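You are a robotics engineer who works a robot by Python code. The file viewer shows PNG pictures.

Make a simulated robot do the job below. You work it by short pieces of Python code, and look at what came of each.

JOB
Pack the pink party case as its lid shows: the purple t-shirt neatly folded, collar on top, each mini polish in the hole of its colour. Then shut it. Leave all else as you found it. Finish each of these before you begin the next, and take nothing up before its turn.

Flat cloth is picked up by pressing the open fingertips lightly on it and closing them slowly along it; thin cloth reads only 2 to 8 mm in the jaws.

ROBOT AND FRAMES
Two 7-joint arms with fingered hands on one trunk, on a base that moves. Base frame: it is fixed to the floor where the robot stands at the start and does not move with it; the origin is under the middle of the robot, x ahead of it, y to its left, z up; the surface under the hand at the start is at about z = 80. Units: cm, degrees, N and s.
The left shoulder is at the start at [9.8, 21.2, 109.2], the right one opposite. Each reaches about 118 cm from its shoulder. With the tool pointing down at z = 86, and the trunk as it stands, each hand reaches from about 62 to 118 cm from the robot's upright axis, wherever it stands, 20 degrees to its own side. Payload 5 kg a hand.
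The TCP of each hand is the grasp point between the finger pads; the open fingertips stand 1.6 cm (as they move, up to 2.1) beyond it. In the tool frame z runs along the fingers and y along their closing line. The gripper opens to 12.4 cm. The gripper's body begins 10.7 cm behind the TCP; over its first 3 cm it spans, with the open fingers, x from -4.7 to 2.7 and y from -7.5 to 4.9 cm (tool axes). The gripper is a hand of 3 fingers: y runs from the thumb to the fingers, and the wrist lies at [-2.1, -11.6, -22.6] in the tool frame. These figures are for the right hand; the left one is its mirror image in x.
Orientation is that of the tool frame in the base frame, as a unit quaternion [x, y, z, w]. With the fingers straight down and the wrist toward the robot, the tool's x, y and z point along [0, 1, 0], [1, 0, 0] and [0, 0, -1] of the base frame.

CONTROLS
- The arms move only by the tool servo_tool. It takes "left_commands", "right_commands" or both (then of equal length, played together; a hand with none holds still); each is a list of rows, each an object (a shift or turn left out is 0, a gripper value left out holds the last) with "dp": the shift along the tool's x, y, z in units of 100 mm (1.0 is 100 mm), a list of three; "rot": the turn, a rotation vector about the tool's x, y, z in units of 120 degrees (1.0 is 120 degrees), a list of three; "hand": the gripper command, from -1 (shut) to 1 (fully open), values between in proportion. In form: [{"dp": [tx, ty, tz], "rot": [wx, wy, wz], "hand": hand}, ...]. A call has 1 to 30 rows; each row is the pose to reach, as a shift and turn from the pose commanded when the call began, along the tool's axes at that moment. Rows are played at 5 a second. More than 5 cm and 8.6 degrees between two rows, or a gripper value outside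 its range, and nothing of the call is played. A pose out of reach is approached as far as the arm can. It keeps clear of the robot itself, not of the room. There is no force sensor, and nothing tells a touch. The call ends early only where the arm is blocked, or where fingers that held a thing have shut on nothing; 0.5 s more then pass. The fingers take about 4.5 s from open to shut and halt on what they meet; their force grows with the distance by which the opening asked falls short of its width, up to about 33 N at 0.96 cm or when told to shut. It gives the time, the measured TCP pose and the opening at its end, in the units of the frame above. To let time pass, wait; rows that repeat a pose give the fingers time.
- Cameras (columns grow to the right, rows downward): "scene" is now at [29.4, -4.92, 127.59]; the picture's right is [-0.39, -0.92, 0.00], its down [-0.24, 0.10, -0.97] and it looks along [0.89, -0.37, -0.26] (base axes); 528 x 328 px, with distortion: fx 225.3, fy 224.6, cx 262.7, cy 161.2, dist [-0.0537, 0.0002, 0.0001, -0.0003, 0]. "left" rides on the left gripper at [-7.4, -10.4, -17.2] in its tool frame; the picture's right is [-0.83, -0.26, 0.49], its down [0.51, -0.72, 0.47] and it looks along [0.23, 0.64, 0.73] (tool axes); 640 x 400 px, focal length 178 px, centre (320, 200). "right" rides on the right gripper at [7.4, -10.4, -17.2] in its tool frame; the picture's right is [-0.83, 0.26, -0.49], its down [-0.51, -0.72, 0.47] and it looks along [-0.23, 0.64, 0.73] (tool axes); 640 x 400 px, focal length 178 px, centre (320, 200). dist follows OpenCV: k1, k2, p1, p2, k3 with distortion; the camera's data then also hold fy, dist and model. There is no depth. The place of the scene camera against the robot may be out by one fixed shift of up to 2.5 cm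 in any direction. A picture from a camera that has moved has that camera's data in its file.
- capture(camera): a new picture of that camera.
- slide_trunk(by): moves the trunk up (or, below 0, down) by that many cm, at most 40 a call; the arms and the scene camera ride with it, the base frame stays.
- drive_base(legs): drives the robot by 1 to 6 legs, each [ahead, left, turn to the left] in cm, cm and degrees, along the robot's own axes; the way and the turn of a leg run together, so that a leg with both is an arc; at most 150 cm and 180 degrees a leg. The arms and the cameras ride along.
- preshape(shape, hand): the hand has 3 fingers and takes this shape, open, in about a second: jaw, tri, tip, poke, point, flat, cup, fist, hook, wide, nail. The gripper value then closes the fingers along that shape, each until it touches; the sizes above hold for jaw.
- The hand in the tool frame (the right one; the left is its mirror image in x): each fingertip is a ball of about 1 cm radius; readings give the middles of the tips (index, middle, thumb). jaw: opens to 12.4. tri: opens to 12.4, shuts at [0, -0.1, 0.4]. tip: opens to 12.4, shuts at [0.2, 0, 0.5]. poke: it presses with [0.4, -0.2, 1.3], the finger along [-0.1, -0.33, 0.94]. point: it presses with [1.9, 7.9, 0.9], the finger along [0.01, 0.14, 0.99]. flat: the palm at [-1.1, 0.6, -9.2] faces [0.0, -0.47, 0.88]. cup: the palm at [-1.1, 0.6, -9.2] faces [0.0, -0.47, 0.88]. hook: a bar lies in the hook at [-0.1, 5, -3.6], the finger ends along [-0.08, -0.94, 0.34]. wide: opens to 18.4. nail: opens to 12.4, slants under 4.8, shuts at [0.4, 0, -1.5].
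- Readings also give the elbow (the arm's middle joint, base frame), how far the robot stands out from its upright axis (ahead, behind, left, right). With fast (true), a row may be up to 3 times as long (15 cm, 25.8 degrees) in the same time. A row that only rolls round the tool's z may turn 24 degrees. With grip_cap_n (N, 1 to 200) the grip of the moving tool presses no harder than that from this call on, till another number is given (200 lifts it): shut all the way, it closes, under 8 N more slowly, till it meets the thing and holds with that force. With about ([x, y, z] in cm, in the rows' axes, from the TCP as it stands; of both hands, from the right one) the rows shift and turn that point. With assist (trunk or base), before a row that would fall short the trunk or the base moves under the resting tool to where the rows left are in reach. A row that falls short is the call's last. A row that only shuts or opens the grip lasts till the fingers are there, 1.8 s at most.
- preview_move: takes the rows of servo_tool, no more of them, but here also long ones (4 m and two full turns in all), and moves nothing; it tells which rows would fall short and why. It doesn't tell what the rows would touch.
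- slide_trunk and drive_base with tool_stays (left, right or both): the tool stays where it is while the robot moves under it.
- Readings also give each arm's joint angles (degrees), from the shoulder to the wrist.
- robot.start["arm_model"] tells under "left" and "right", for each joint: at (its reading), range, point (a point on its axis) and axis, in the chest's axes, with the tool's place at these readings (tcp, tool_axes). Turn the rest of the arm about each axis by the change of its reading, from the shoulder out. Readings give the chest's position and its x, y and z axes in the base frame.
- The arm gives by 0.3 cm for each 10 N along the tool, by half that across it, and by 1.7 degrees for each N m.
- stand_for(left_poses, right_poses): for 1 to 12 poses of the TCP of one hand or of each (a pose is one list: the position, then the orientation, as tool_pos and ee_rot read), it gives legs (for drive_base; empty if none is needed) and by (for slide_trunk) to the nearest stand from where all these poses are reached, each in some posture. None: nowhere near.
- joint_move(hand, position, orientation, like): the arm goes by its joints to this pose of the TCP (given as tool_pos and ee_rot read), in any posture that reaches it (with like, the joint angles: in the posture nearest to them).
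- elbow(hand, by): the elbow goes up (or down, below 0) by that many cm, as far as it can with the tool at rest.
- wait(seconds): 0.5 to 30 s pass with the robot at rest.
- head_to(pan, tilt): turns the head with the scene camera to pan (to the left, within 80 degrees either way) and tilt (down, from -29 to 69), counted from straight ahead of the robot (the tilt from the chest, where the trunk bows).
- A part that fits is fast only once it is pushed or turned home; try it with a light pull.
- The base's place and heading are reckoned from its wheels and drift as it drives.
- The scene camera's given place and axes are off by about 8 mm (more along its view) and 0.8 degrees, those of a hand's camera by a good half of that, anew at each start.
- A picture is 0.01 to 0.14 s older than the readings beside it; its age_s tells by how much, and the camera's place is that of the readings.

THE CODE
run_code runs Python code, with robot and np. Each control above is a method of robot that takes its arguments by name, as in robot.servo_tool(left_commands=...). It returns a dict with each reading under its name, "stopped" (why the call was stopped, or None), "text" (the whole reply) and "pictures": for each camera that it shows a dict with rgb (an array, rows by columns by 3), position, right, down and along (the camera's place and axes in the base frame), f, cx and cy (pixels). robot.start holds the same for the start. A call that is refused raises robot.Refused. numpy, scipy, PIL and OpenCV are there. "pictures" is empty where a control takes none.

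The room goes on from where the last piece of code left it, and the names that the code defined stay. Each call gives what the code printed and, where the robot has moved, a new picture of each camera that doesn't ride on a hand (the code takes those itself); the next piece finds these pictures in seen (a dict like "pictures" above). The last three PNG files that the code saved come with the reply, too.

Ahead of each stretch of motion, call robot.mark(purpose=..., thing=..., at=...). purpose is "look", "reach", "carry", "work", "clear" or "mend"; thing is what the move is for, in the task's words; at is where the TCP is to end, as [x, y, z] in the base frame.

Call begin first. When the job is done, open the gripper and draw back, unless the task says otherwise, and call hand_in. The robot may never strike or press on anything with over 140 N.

Request:
begin()

```text
The code runs in /workdir/runs/start0.
clock: 0.0
left_tool_pos: [75.18, 2.47, 118.88]
left_ee_rot: [0.709, 0.705, -0.001, -0.004]
left_finger_gap: 12.38
left_shape: jaw
left_fingertips: [[-0.96, 7.07, 0.41], [1.59, 7.15, 0.6], [-0.02, -7.14, 0.1]]
left_joint angles: [145.9, 31.3, -75.7, 99.4, 77.0, -97.5, 65.1]
left_elbow: [49.6, 43.1, 124.71]
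right_tool_pos: [61.29, -50.48, 114.99]
right_ee_rot: [0.706, 0.708, 0.001, 0.0]
right_finger_gap: 12.38
right_shape: jaw
right_fingertips: [[0.95, 7.07, 0.41], [-1.65, 7.25, 0.47], [0.15, -7.19, 0.2]]
right_joint angles: [48.3, 105.5, 12.4, 110.9, 99.1, -73.0, 24.5]
right_elbow: [10.29, -67.12, 123.19]
trunk travel left (down, up): [-28.1, 28.2]
robot x, y, heading: [0.05, -0.17, 0.3]
stands out: [85.0, 30.0, 51.0, 76.0]
chest position: [8.16, 0.0, 110.41]
chest axes: [[0.8104, 0.0001, -0.5858], [-0.0001, 1.0, 0.0], [0.5858, 0.0, 0.8104]]
head pan, tilt: [-22.7, 14.8]
at 0 s; pictures: scene
```

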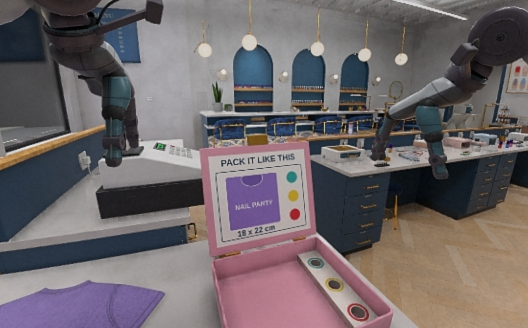

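```python
from PIL import Image
import cv2, json
print(robot.start.keys())
print(robot.start['arm_model'])
def save(p, name, scale=2):
    im=Image.fromarray(p['rgb'])
    im=im.resize((int(im.width*scale),int(im.height*scale)),Image.LANCZOS); im.save(name)
P={}
for c in ['scene','left','right']:
    r=robot.capture(camera=c)
    p=r['pictures'][c]; P[c]=p
    print(c,{k:v for k,v in p.items() if k!='rgb'})
    save(p,c+'.png',2 if c!='scene' else 3)
print(r['text'])
```

```text
dict_keys(['stopped', 'text', 'clock', 'left_tool_pos', 'left_ee_rot', 'left_finger_gap', 'left_shape', 'left_fingertips', 'left_joint angles', 'left_elbow', 'right_tool_pos', 'right_ee_rot', 'right_finger_gap', 'right_shape', 'right_fingertips', 'right_joint angles', 'right_elbow', 'trunk travel left (down, up)', 'robot x, y, heading', 'stands out', 'chest position', 'chest axes', 'head pan, tilt', 'pictures', 'arm_model'])
{'left': {'at': [145.94, 31.32, -75.69, 99.39, 76.96, -97.52, 65.07], 'range': [[-66.0, 170.0], [-23.0, 147.0], [-147.0, 147.0], [2.0, 144.0], [-164.0, 164.0], [-115.0, 115.0], [-172.0, 172.0]], 'point': [[2.0, 12.79, 0.0], [2.0, 21.17, 0.0], [8.87, 28.63, 10.16], [25.17, 43.07, 35.85], [26.88, 31.68, 44.8], [26.83, 4.61, 57.8], [32.08, 4.61, 56.14]], 'axis': [[0.0, -1.0, 0.0], [-0.8284, 0.0, 0.5601], [-0.4785, -0.5198, -0.7077], [0.8747, -0.2111, -0.4363], [0.0017, 0.9015, -0.4328], [-0.2748, -0.4157, -0.867], [-0.9534, 0.0013, 0.3016]], 'slides': [False, False, False, False, False, False, False], 'tcp': [49.34, 2.47, 46.13], 'tool_axes': [[0.0032, 1.0, 0.0056], [0.8147, -0.0058, 0.5799], [0.5799, 0.0027, -0.8147]]}, 'right': {'at': [48.3, 105.54, 12.39, 110.88, 99.11, -72.97, 24.46], 'range': [[-66.0, 170.0], [-23.0, 147.0], [-147.0, 147.0], [2.0, 144.0], [-164.0, 164.0],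 [-115.0, 115.0], [-172.0, 172.0]], 'point': [[2.0, -12.8, 0.0], [2.0, -21.17, 0.0], [-0.87, -35.0, 2.56], [-5.79, -67.06, 11.64], [1.72, -64.61, 23.89], [17.76, -52.68, 46.3], [23.02, -52.67, 44.69]], 'axis': [[0.0, -1.0, 0.0], [-0.6653, 0.0, -0.7466], [-0.2, -0.9634, 0.1782], [-0.8453, 0.2617, 0.4658], [0.5342, 0.3971, 0.7463], [0.1237, -0.91, 0.3957], [0.956, 0.0024, -0.2932]], 'slides': [False, False, False, False, False, False, False], 'tcp': [40.37, -50.49, 34.84], 'tool_axes': [[-0.0025, 1.0, 0.0001], [0.8095, 0.0019, 0.5871], [0.5871, 0.0015, -0.8095]]}}
scene {'position': array([ 29.4 ,  -4.92, 127.59]), 'right': array([-0.3853, -0.9228,  0.    ]), 'down': array([-0.2354,  0.0983, -0.9669]), 'along': array([ 0.8923, -0.3726, -0.2551]), 'f': 225.3, 'cx': 262.7, 'cy': 161.2, 'fy': 224.6, 'dist': array([-0.0537,  0.0002,  0.0001, -0.0003,  0.    ]), 'model': 'radial', 'age_s': 0.048}
left {'position': array([ 64.83,  -4.9 , 136.15]), 'right': array([-0.2695, -0.828 , -0.4917]), 'down': array([-0.7222,  0.5115, -0.4656]), 'along': array([ 0.637 ,  0.2296, -0.7358]), 'f': 177.9, 'cx': 320.0, 'cy': 200.0, 'age_s': 0.051}
right {'position': array([ 50.83, -43.17, 132.24]), 'right': array([ 0.2631, -0.8295,  0.4925]), 'down': array([-0.7195, -0.5088, -0.4726]), 'along': array([ 0.6426, -0.23  , -0.7308]), 'f': 177.9, 'cx': 320.0, 'cy': 200.0, 'age_s': 0.031}
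taken
at 0 s; pictures: scene.png, left.png, right.png
```

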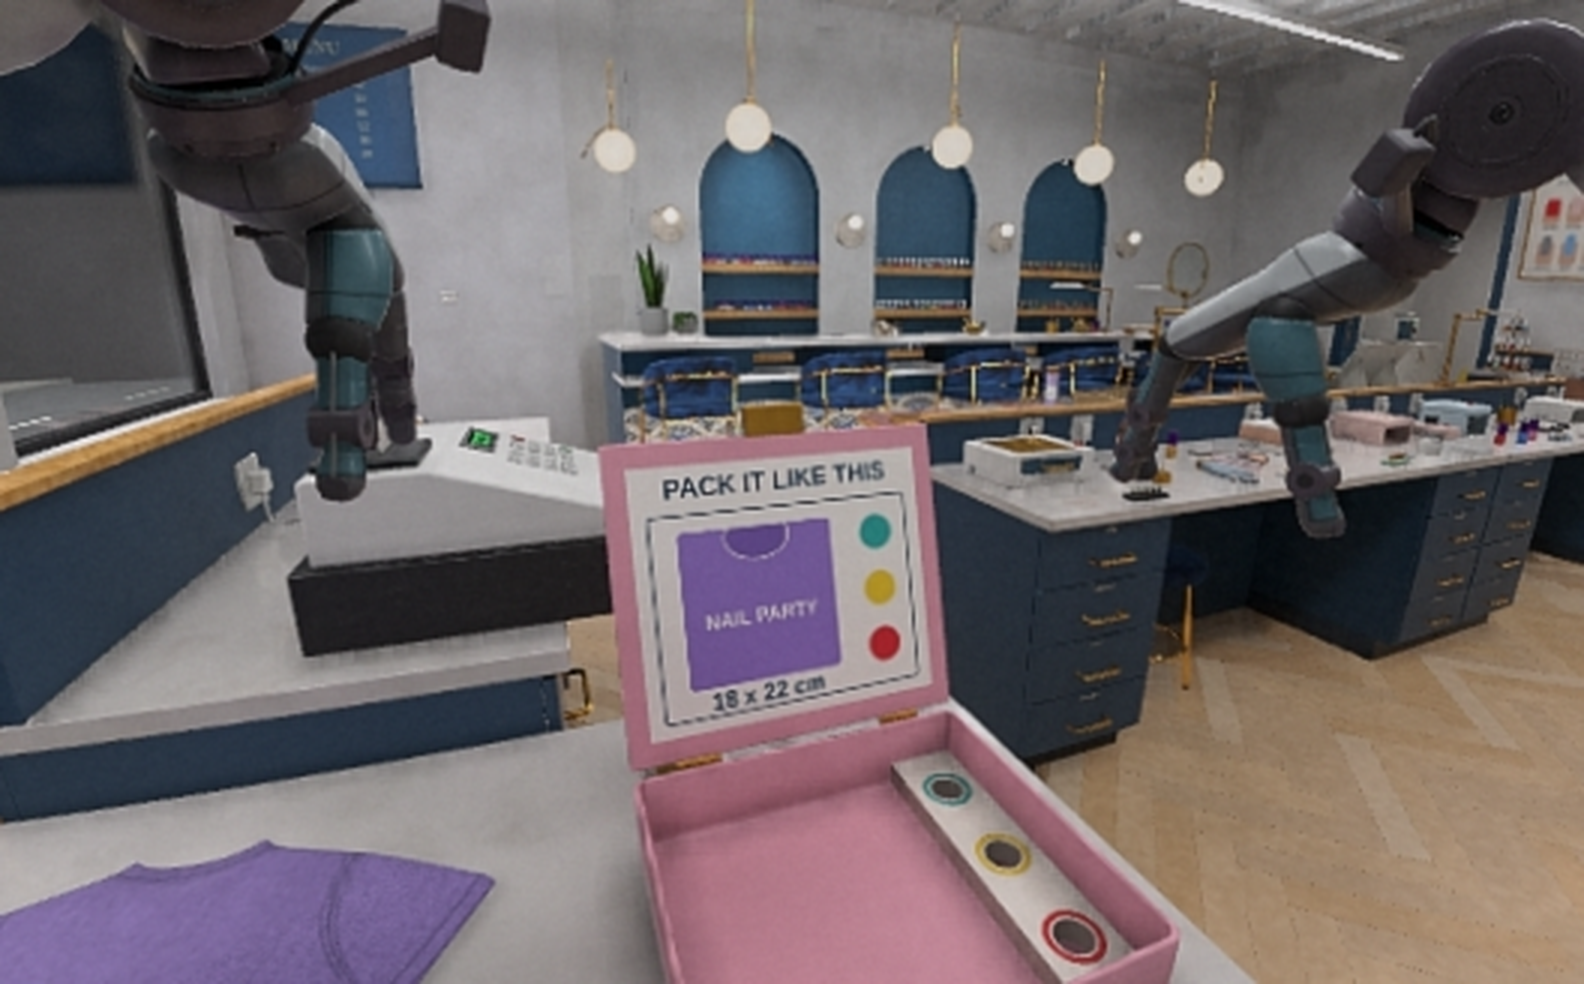

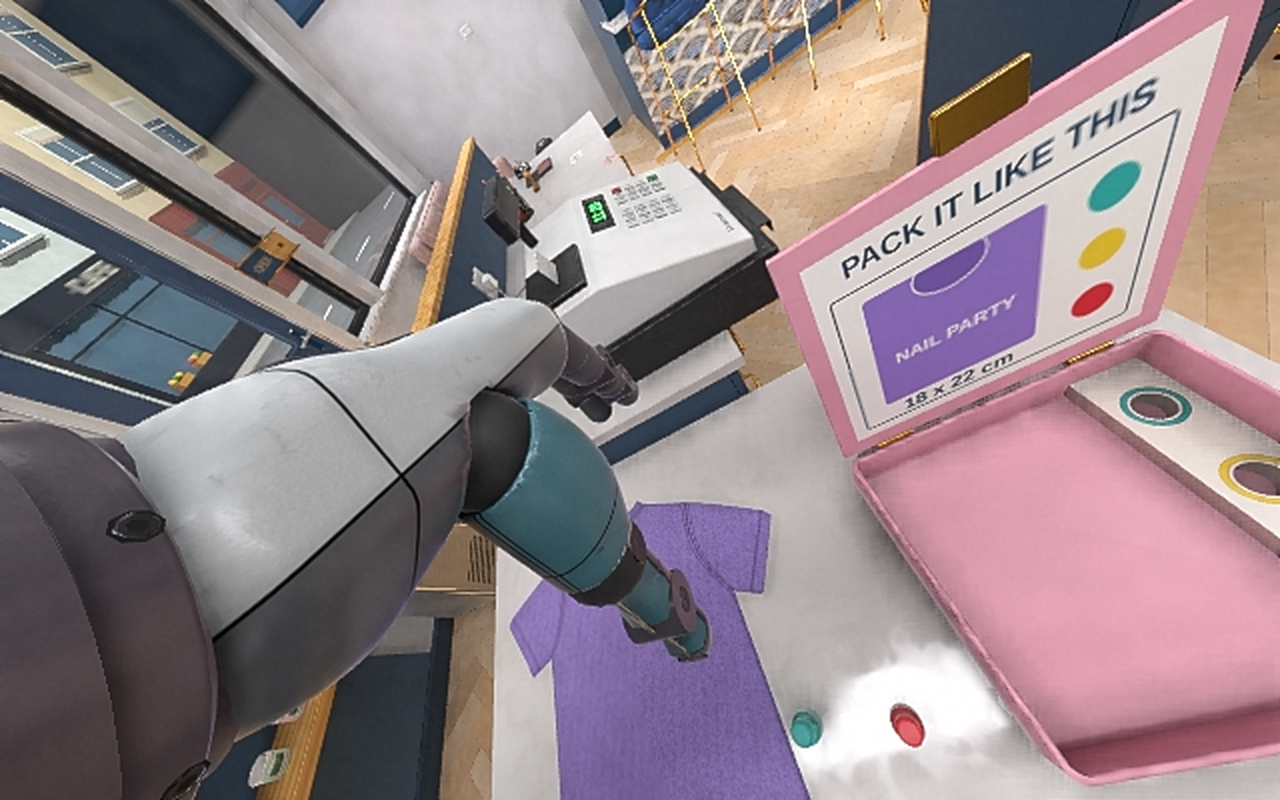

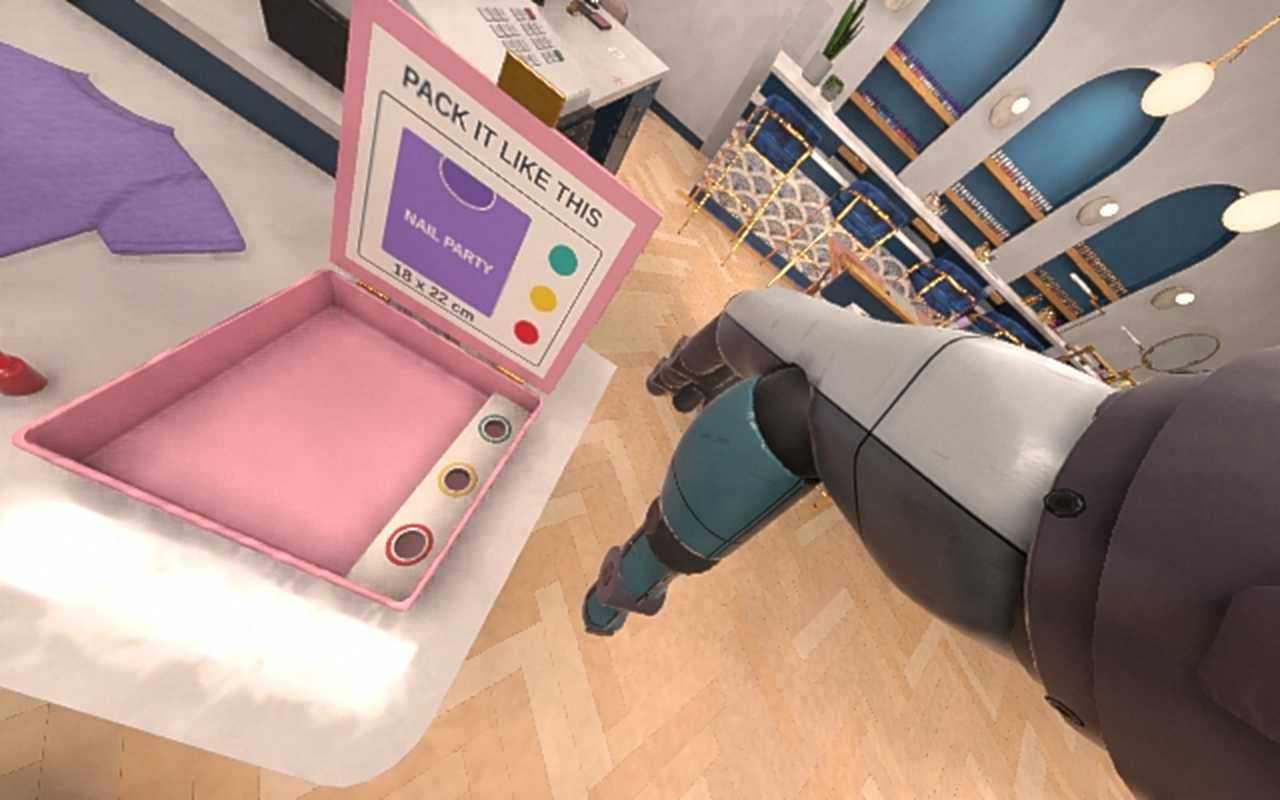

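```python
robot.mark(purpose="look", thing="purple t-shirt and mini polishes", at=[75.18,2.47,118.88])
r=robot.head_to(pan=20, tilt=48)
print(r['text'])
p=robot.capture(camera='scene')['pictures']['scene']; P['s1']=p
print({k:v for k,v in p.items() if k!='rgb'})
save(p,'scene.png',3)
```

```text
clock: 1.5
left_tool_pos: [75.18, 2.47, 118.88]
left_ee_rot: [0.709, 0.705, -0.001, -0.004]
left_finger_gap: 12.38
left_shape: jaw
left_fingertips: [[-0.96, 7.07, 0.41], [1.59, 7.15, 0.6], [-0.02, -7.14, 0.1]]
left_joint angles: [145.9, 31.3, -75.7, 99.4, 77.0, -97.5, 65.1]
left_elbow: [49.6, 43.1, 124.71]
right_tool_pos: [61.29, -50.49, 115.0]
right_ee_rot: [0.706, 0.708, 0.001, 0.0]
right_finger_gap: 12.38
right_shape: jaw
right_fingertips: [[0.95, 7.07, 0.41], [-1.65, 7.25, 0.47], [0.15, -7.19, 0.2]]
right_joint angles: [48.3, 105.5, 12.4, 110.9, 99.1, -73.0, 24.5]
right_elbow: [10.29, -67.12, 123.19]
trunk travel left (down, up): [-28.1, 28.2]
robot x, y, heading: [0.05, -0.17, 0.3]
stands out: [85.0, 30.0, 51.0, 76.0]
chest position: [8.16, 0.0, 110.41]
chest axes: [[0.8105, 0.0001, -0.5858], [-0.0001, 1.0, 0.0], [0.5858, 0.0, 0.8105]]
head pan, tilt: [19.9, 47.9]
{'position': array([ 27.26,   3.5 , 120.73]), 'right': array([ 0.3407, -0.9402,  0.    ]), 'down': array([-0.6981, -0.2529, -0.6699]), 'along': array([ 0.6298,  0.2282, -0.7425]), 'f': 225.3, 'cx': 262.7, 'cy': 161.2, 'fy': 224.6, 'dist': array([-0.0537,  0.0002,  0.0001, -0.0003,  0.    ]), 'model': 'radial', 'age_s': 0.052}
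at 2 s; pictures: scene, scene.png
```

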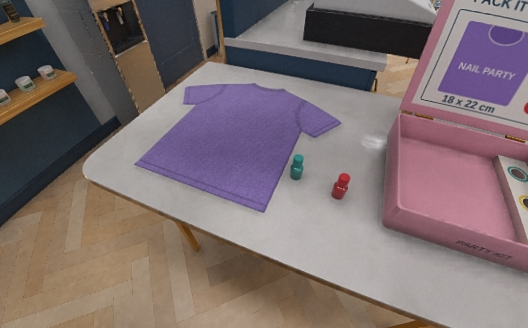

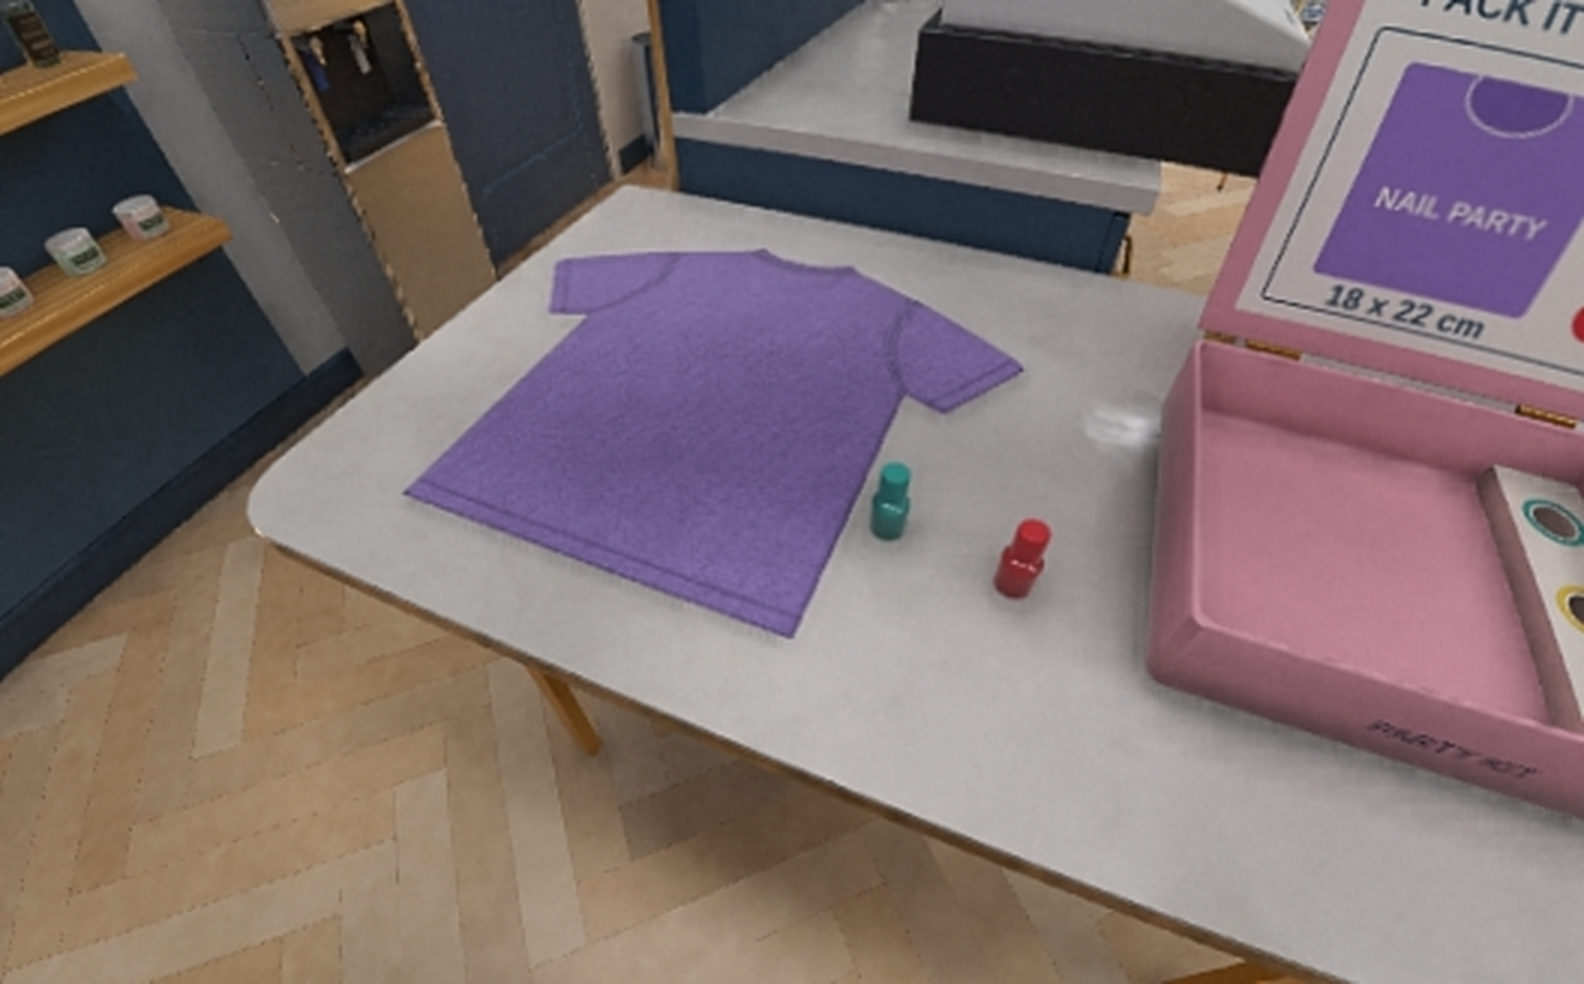

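```python
from scipy.spatial.transform import Rotation as R
def ray(p,u,v):
    fx=p['f']; fy=p.get('fy',fx)
    if 'dist' in p:
        K=np.array([[fx,0,p['cx']],[0,fy,p['cy']],[0,0,1]])
        x,y=cv2.undistortPoints(np.array([[[u,v]]],float),K,np.array(p['dist'],float))[0,0]
    else:
        x=(u-p['cx'])/fx; y=(v-p['cy'])/fy
    d=x*np.array(p['right'])+y*np.array(p['down'])+np.array(p['along'])
    return np.array(p['position'],float), d/np.linalg.norm(d)
def onz(p,u,v,z):
    o,d=ray(p,u,v); return o+d*(z-o[2])/d[2]
def proj(p,X):
    X=np.array(X,float)-p['position']
    x=X@p['right']/(X@p['along']); y=X@p['down']/(X@p['along'])
    if 'dist' in p:
        k=p['dist']; r2=x*x+y*y; s=1+k[0]*r2+k[1]*r2*r2
        x,y=x*s+2*k[2]*x*y+k[3]*(r2+2*x*x), y*s+k[2]*(r2+2*y*y)+2*k[3]*x*y
    return np.array([p['cx']+p['f']*x, p['cy']+p.get('fy',p['f'])*y])
def tri(*obs):
    A=np.zeros((3,3)); b=np.zeros(3); rs=[]
    for p,u,v in obs:
        o,d=ray(p,u,v); M=np.eye(3)-np.outer(d,d); A+=M; b+=M@o; rs.append((o,M))
    X=np.linalg.solve(A,b)
    return np.round(X,2), [round(float(np.linalg.norm(M@(X-o))),2) for o,M in rs]
def S(p,u,v,s): return (p,(u+.5)/s-.5,(v+.5)/s-.5)
s0,s1,L0,R0=P['scene'],P['s1'],P['left'],P['right']
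print('sleeve tip R',tri(S(s0,494,881,3),S(s1,1024,369,3),S(L0,770,513,2),S(R0,245,248,2)))
print('sleeve low R',tri(S(s1,946,412,3),S(L0,767,592,2),S(R0,111,253,2)))
print('armpit R',tri(S(s1,903,397,3),S(L0,735,592,2),S(R0,97,231,2)))
print('neck R',tri(S(s0,267,841,3),S(s1,852,267,3),S(L0,637,502,2),S(R0,173,128,2)))
print('neck L',tri(S(s0,136,864,3),S(s1,764,249,3),S(R0,87,74,2)))
print('sleeve tip L',tri(S(s1,557,261,3),S(L0,510,627,2)))
print('case rim back left',tri(S(s0,640,782,3),S(s1,1198,342,3),S(L0,855,460,2),S(R0,331,270,2)))
print('case rim front left',tri(S(s1,1195,625,3),S(L0,1085,783,2),S(R0,15,440,2)))
print('case rim front right',tri(S(s0,1178,938,3),S(R0,405,610,2)))
print('case rim back right',tri(S(s0,952,702,3),S(L0,1155,330,2),S(R0,543,398,2)))
print('lid top left',tri(S(s0,599,447,3),S(L0,767,262,2)))
print('lid top right',tri(S(s0,925,424,3),S(R0,662,214,2)))
print('teal hole',tri(S(s0,947,789,3),S(s1,1555,521,3),S(L0,1156,406,2),S(R0,494,428,2)))
print('yellow hole',tri(S(s0,1003,854,3),S(L0,1258,478,2),S(R0,457,479,2)))
print('red hole',tri(S(s0,1074,937,3),S(R0,410,545,2)))
print('teal top',tri(S(s1,896,471,3),S(L0,806,733,2)))
print('red top',tri(S(s1,1034,529,3),S(L0,910,732,2)))
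for n,(u,v) in dict(hemL=(404,493),hemR=(793,638),pitR=(903,397),slR1=(946,412),slR2=(1024,369),shR=(915,302),nR=(852,267),nL=(764,249),shL=(680,253),slL2=(557,261),slL1=(551,313),pitL=(587,315),t1=(262,535),t2=(1330,982),t3=(625,185),t4=(1200,295),t5=(262,478)).items():
    print(n,np.round(onz(*S(s1,u,v,3),80),1))
```

```text
sleeve tip R (array([8.135e+01, 8.000e-02, 8.116e+01]), [0.99, 0.53, 0.52, 0.69])
sleeve low R (array([72.33,  5.18, 82.03]), [0.45, 0.46, 0.33])
armpit R (array([74.15,  9.3 , 80.99]), [0.43, 0.6, 0.56])
neck R (array([92.99, 19.98, 81.15]), [0.75, 0.66, 0.59, 0.57])
neck L (array([94.17, 31.2 , 80.73]), [0.68, 0.65, 0.24])
sleeve tip L (array([82.36, 50.3 , 82.19]), [0.56, 0.56])
case rim back left (array([ 80.61, -12.63,  88.04]), [0.83, 0.5, 0.5, 0.58])
case rim front left (array([ 52.96, -11.56,  87.94]), [0.13, 0.52, 0.58])
case rim front right (array([ 51.84, -42.78,  86.05]), [0.62, 0.62])
case rim back right (array([ 78.96, -43.09,  88.71]), [0.49, 0.68, 0.77])
lid top left (array([ 87.26, -11.86, 116.2 ]), [0.25, 0.25])
lid top right (array([ 86.72, -43.71, 116.29]), [0.23, 0.23])
teal hole (array([ 73.52, -39.55,  84.35]), [0.9, 0.69, 0.44, 0.85])
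yellow hole (array([ 65.61, -39.43,  82.99]), [0.55, 0.41, 0.92])
red hole (array([ 57.51, -39.42,  82.02]), [0.67, 0.67])
teal top (array([59.16,  6.88, 87.24]), [0.5, 0.5])
red top (array([57.26, -2.25, 87.34]), [0.15, 0.15])
hemL [50.2 45.3 80. ]
hemR [48.7 11.  80. ]
pitR [75.6  9.9 80. ]
slR1 [75.   5.7 80. ]
slR2 [83.8 -0.2 80. ]
shR [91.6 12.3 80. ]
nR [96.2 20.8 80. ]
nL [96.6 31.8 80. ]
shL [92.4 40.9 80. ]
slL2 [86.  53.9 80. ]
slL1 [76.4 48.4 80. ]
pitL [77.4 44.5 80. ]
t1 [42.7 53.1 80. ]
t2 [ 39.  -21.6  80. ]
t3 [106.9  56.6  80. ]
t4 [104.7 -17.7  80. ]
t5 [47.3 58.3 80. ]
at 2 s; pictures: none, as the robot has not moved
```

```python
def crop(p,box,name,s=6):
    im=Image.fromarray(p['rgb']).crop(box); im=im.resize((im.width*s,im.height*s),Image.BICUBIC); im.save(name)
crop(R0,(150,150,330,320),'a.png',6)
crop(L0,(220,20,420,240),'b.png',5)
crop(s0,(300,100,528,220),'c.png',7)
```

```text
at 2 s; pictures: a.png, b.png, c.png
```

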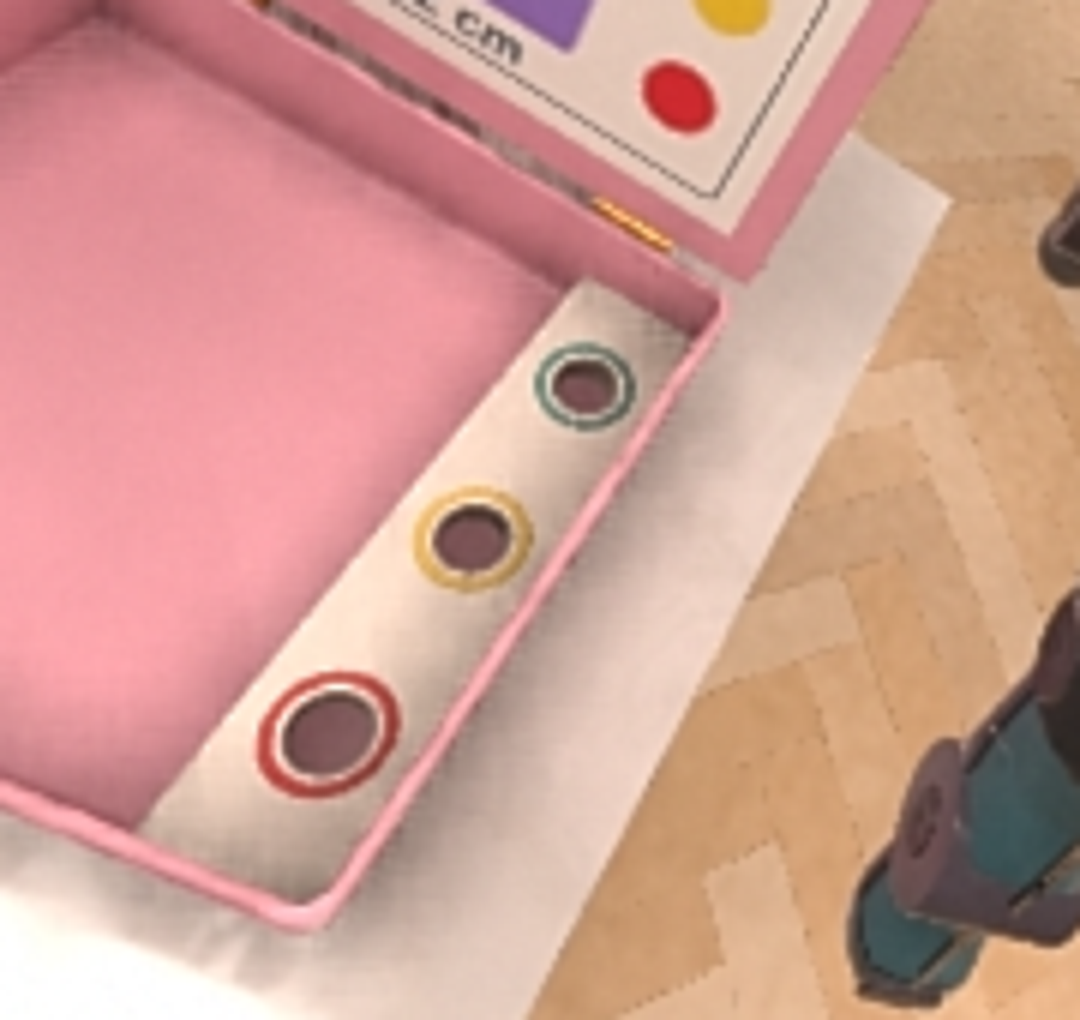

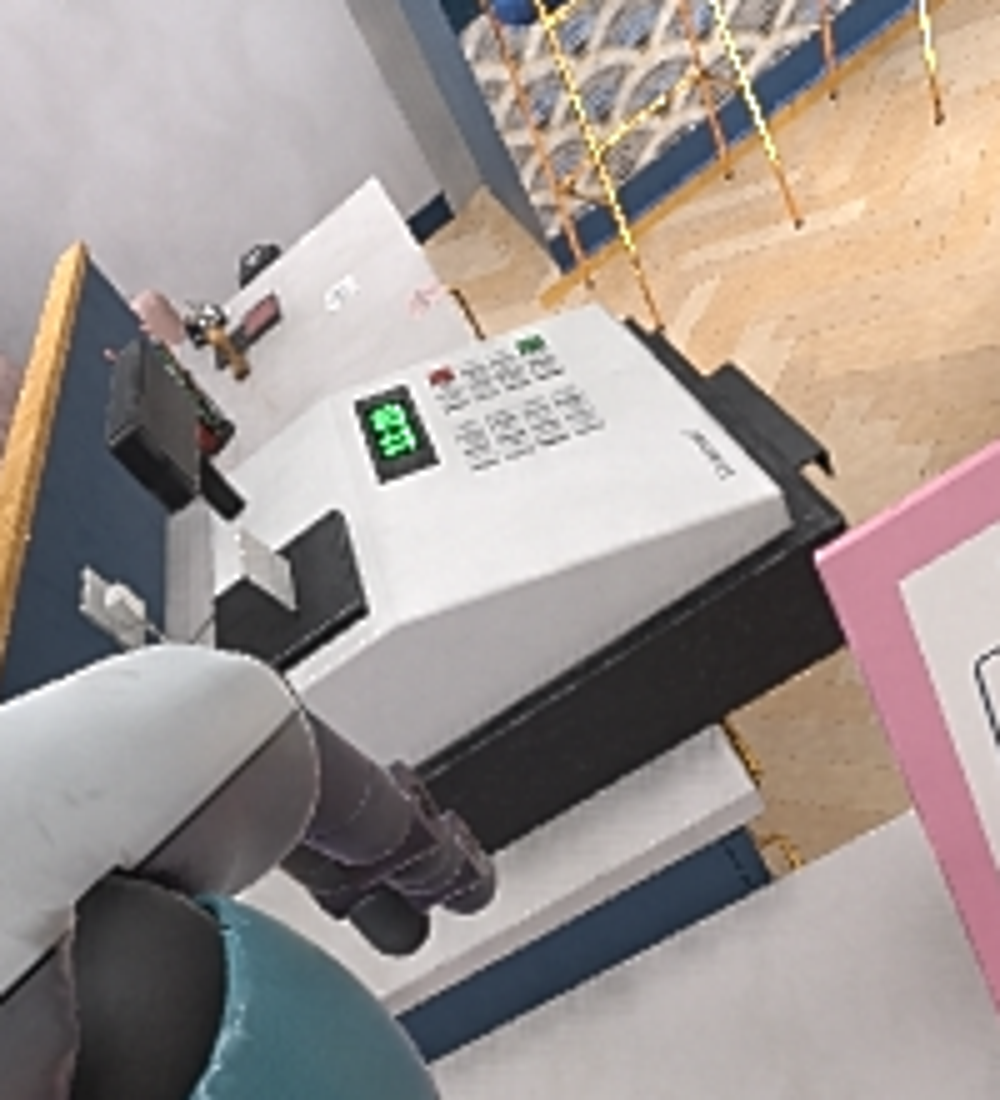

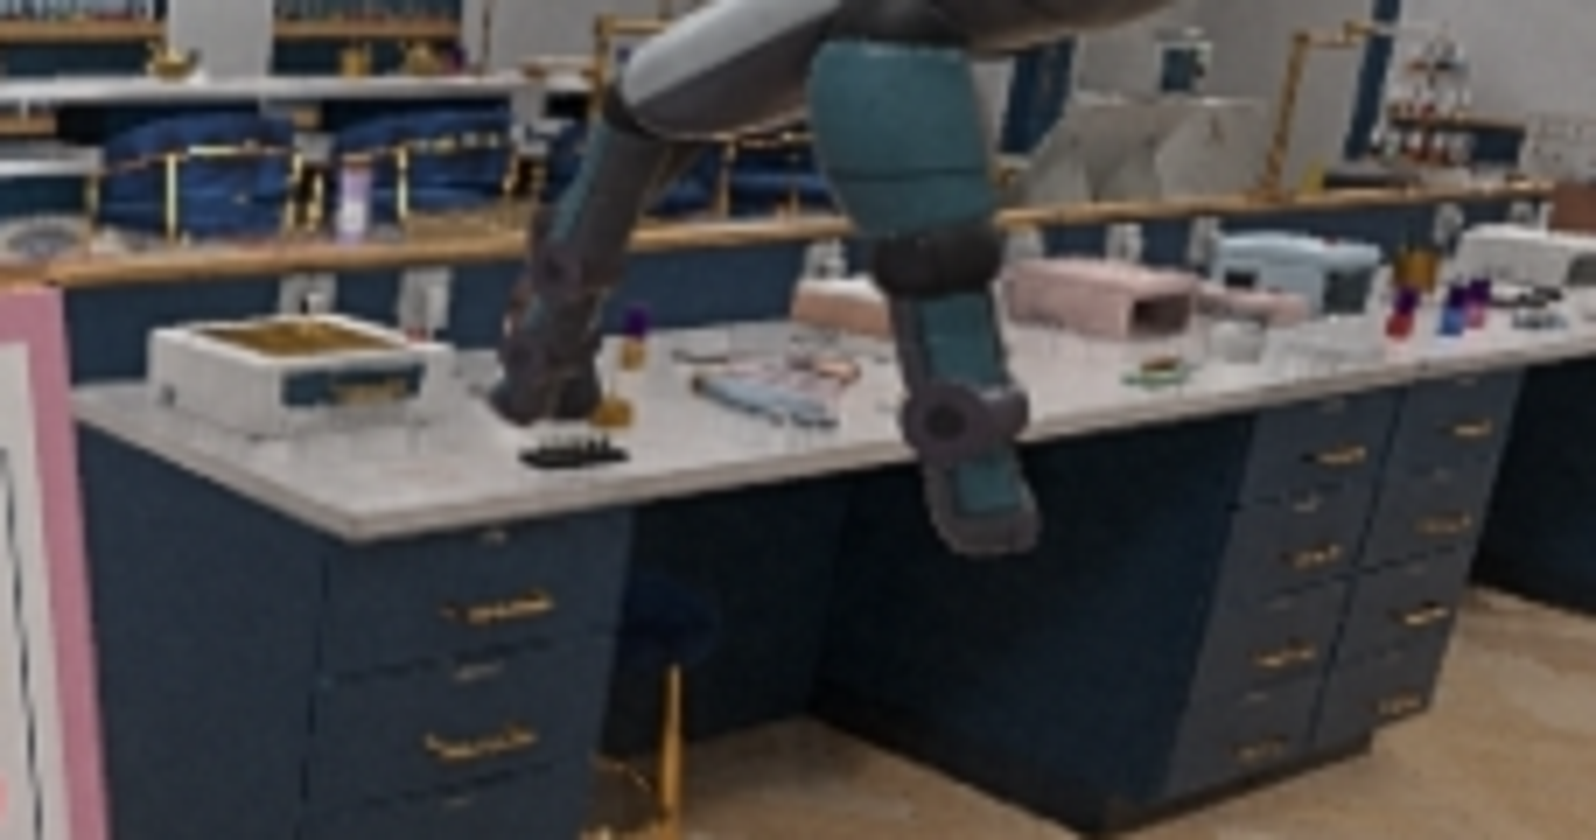

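```python
def projN(p,X):
    X=np.asarray(X,float)-p['position']
    zc=X@p['along']; x=X@p['right']/zc; y=X@p['down']/zc
    bad=zc<=1
    if 'dist' in p:
        k=p['dist']; r2=x*x+y*y; s=1+k[0]*r2+k[1]*r2*r2; bad=bad|(r2>4)
        x,y=x*s+2*k[2]*x*y+k[3]*(r2+2*x*x), y*s+k[2]*(r2+2*y*y)+2*k[3]*x*y
    u=p['cx']+p['f']*x; v=p['cy']+p.get('fy',p['f'])*y
    u=np.where(bad,-99,u); v=np.where(bad,-99,v)
    return u,v
def ortho(p,z,xr=(38,108),yr=(-15,62),s=14,grid=5,name=None):
    xs=xr[1]-np.arange(int((xr[1]-xr[0])*s))/s; ys=yr[1]-np.arange(int((yr[1]-yr[0])*s))/s
    Y,X=np.meshgrid(ys,xs); u,v=projN(p,np.stack([X,Y,np.full_like(X,z)],-1))
    im=cv2.remap(p['rgb'],u.astype(np.float32),v.astype(np.float32),cv2.INTER_CUBIC)
    if grid:
        ov=im.copy()
        for x in range(int(np.ceil(xr[0]/grid))*grid,int(xr[1])+1,grid):
            r_=int(round((xr[1]-x)*s)); cv2.line(ov,(0,r_),(im.shape[1],r_),(255,255,0),1); cv2.putText(im,str(x),(2,r_-2),0,0.45,(255,0,0),1); cv2.putText(ov,str(x),(2,r_-2),0,0.45,(255,0,0),1)
        for y in range(int(np.ceil(yr[0]/grid))*grid,int(yr[1])+1,grid):
            c_=int(round((yr[1]-y)*s)); cv2.line(ov,(c_,0),(c_,im.shape[0]),(255,255,0),1); cv2.putText(im,str(y),(c_+2,12),0,0.45,(255,0,0),1); cv2.putText(ov,str(y),(c_+2,12),0,0.45,(255,0,0),1)
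        im=cv2.addWeighted(im,0.7,ov,0.3,0)
    if name: Image.fromarray(im).save(name)
    return im
ortho(s1,80.2,name='a.png'); ortho(L0,80.2,name='b.png'); ortho(R0,80.2,name='c.png')
def tp(rd,h): return np.array(rd[h+'_tool_pos']), R.from_quat(rd[h+'_ee_rot'])
st=robot.start
for h in ['left','right']:
    p0,r0=tp(st,h)
    for t in st[h+'_fingertips']:
        X=p0+r0.apply(t); print(h,np.round(X,1),'scene',np.round((proj(s0,X)+.5)*3-.5),'hand',np.round((proj(P[h],X)+.5)*2-.5))
```

```text
left [ 82.2   1.5 118.4] scene [419. 443.] hand [623. 386.]
left [ 82.3   4.  118.2] scene [379. 448.] hand [596. 404.]
left [ 68.    2.5 118.8] scene [366. 487.] hand [674. 606.]
right [ 68.4 -49.5 114.6] scene [1108.  473.] hand [657. 386.]
right [ 68.5 -52.1 114.5] scene [1129.  470.] hand [686. 403.]
right [ 54.1 -50.4 114.8] scene [1291.  517.] hand [602. 606.]
at 2 s; pictures: a.png, b.png, c.png
```

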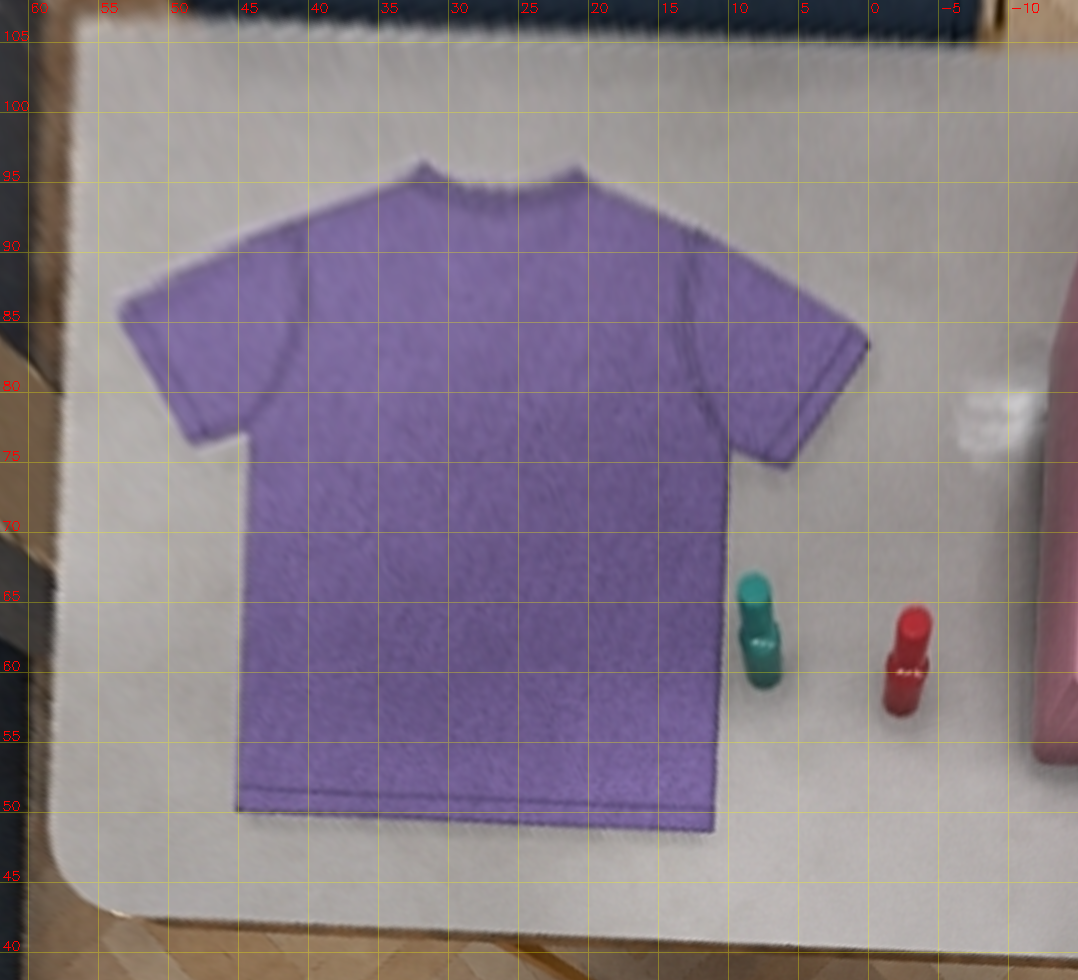

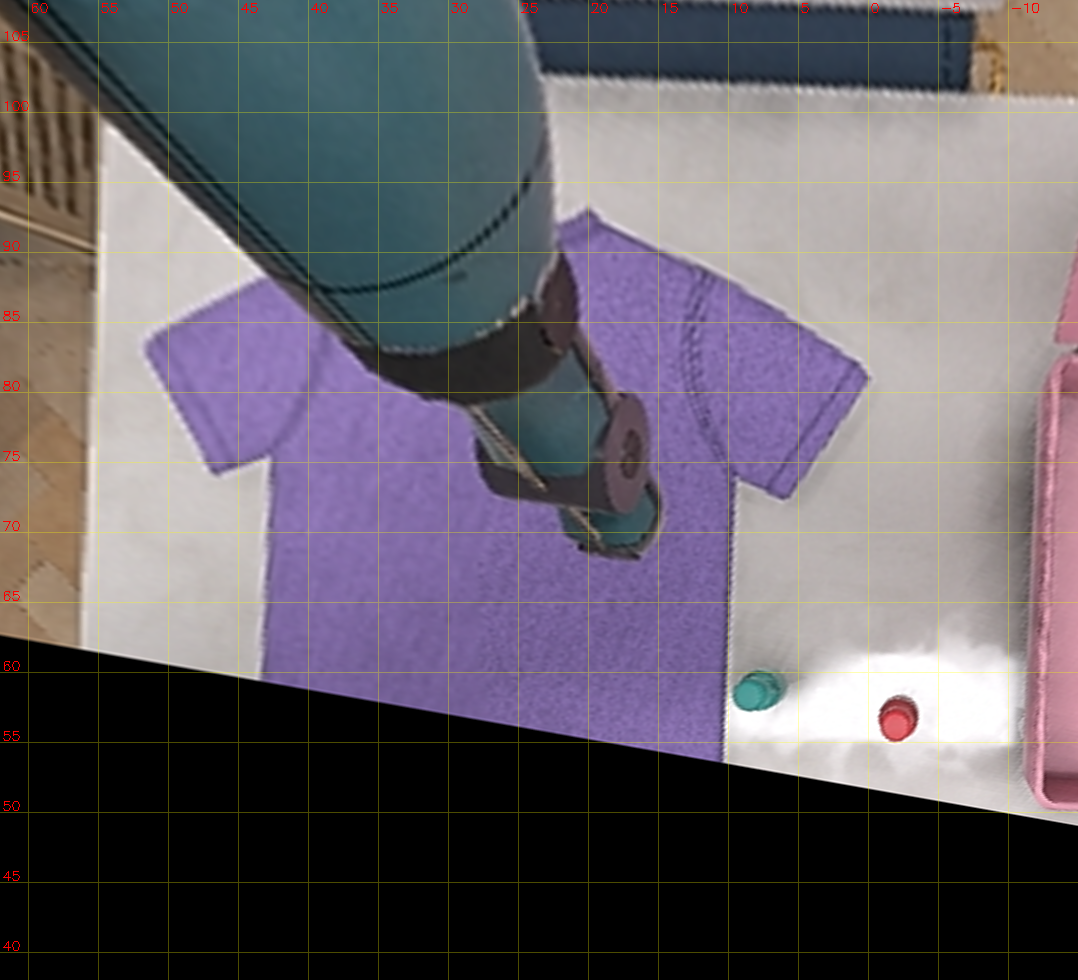

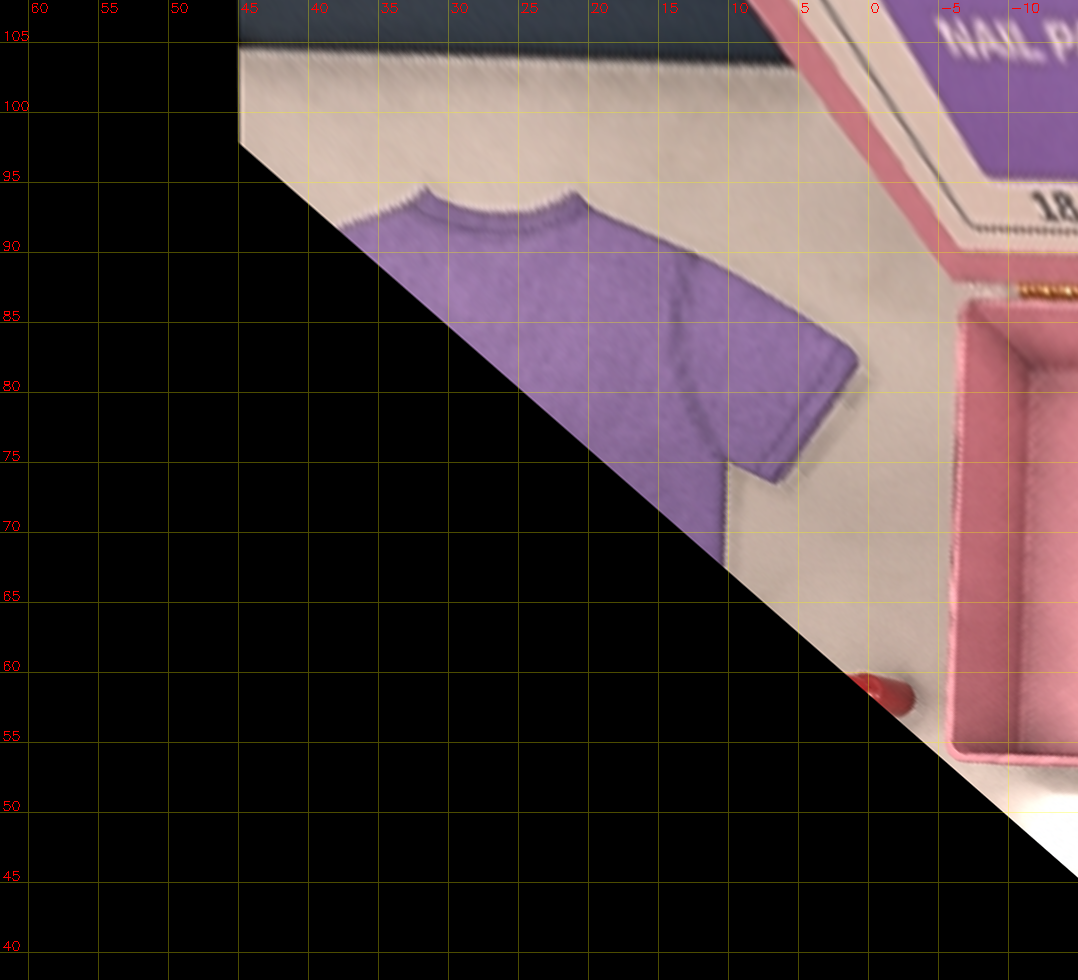

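```python
def cropm(p,box,s,pts=(),name=None):
    im=Image.fromarray(p['rgb']).crop(box); im=np.array(im.resize((im.width*s,im.height*s),Image.BICUBIC))
    im=(255*(im/255.)**0.7).astype(np.uint8)
    for X in pts:
        uv=proj(p,X); rad=p['f']/((np.array(X)-p['position'])@p['along'])
        c=(int((uv[0]-box[0]+.5)*s),int((uv[1]-box[1]+.5)*s)); cv2.circle(im,c,int(rad*s),(0,255,0),1); cv2.circle(im,c,2,(0,255,0),-1)
    if name: Image.fromarray(im).save(name)
    return im
def tips(rd,h):
    p0,r0=tp(rd,h); return [p0+r0.apply(t) for t in rd[h+'_fingertips']]
a=cropm(s0,(95,120,155,180),10,tips(st,'left')); b=cropm(s0,(360,125,460,185),10,tips(st,'right'))
Image.fromarray(np.hstack([a,b])).save('a.png')
a=cropm(L0,(270,160,380,340),6,tips(st,'left')); b=cropm(R0,(270,160,380,340),6,tips(st,'right'))
Image.fromarray(np.hstack([a,b])).save('b.png')
```

```text
at 2 s; pictures: a.png, b.png
```

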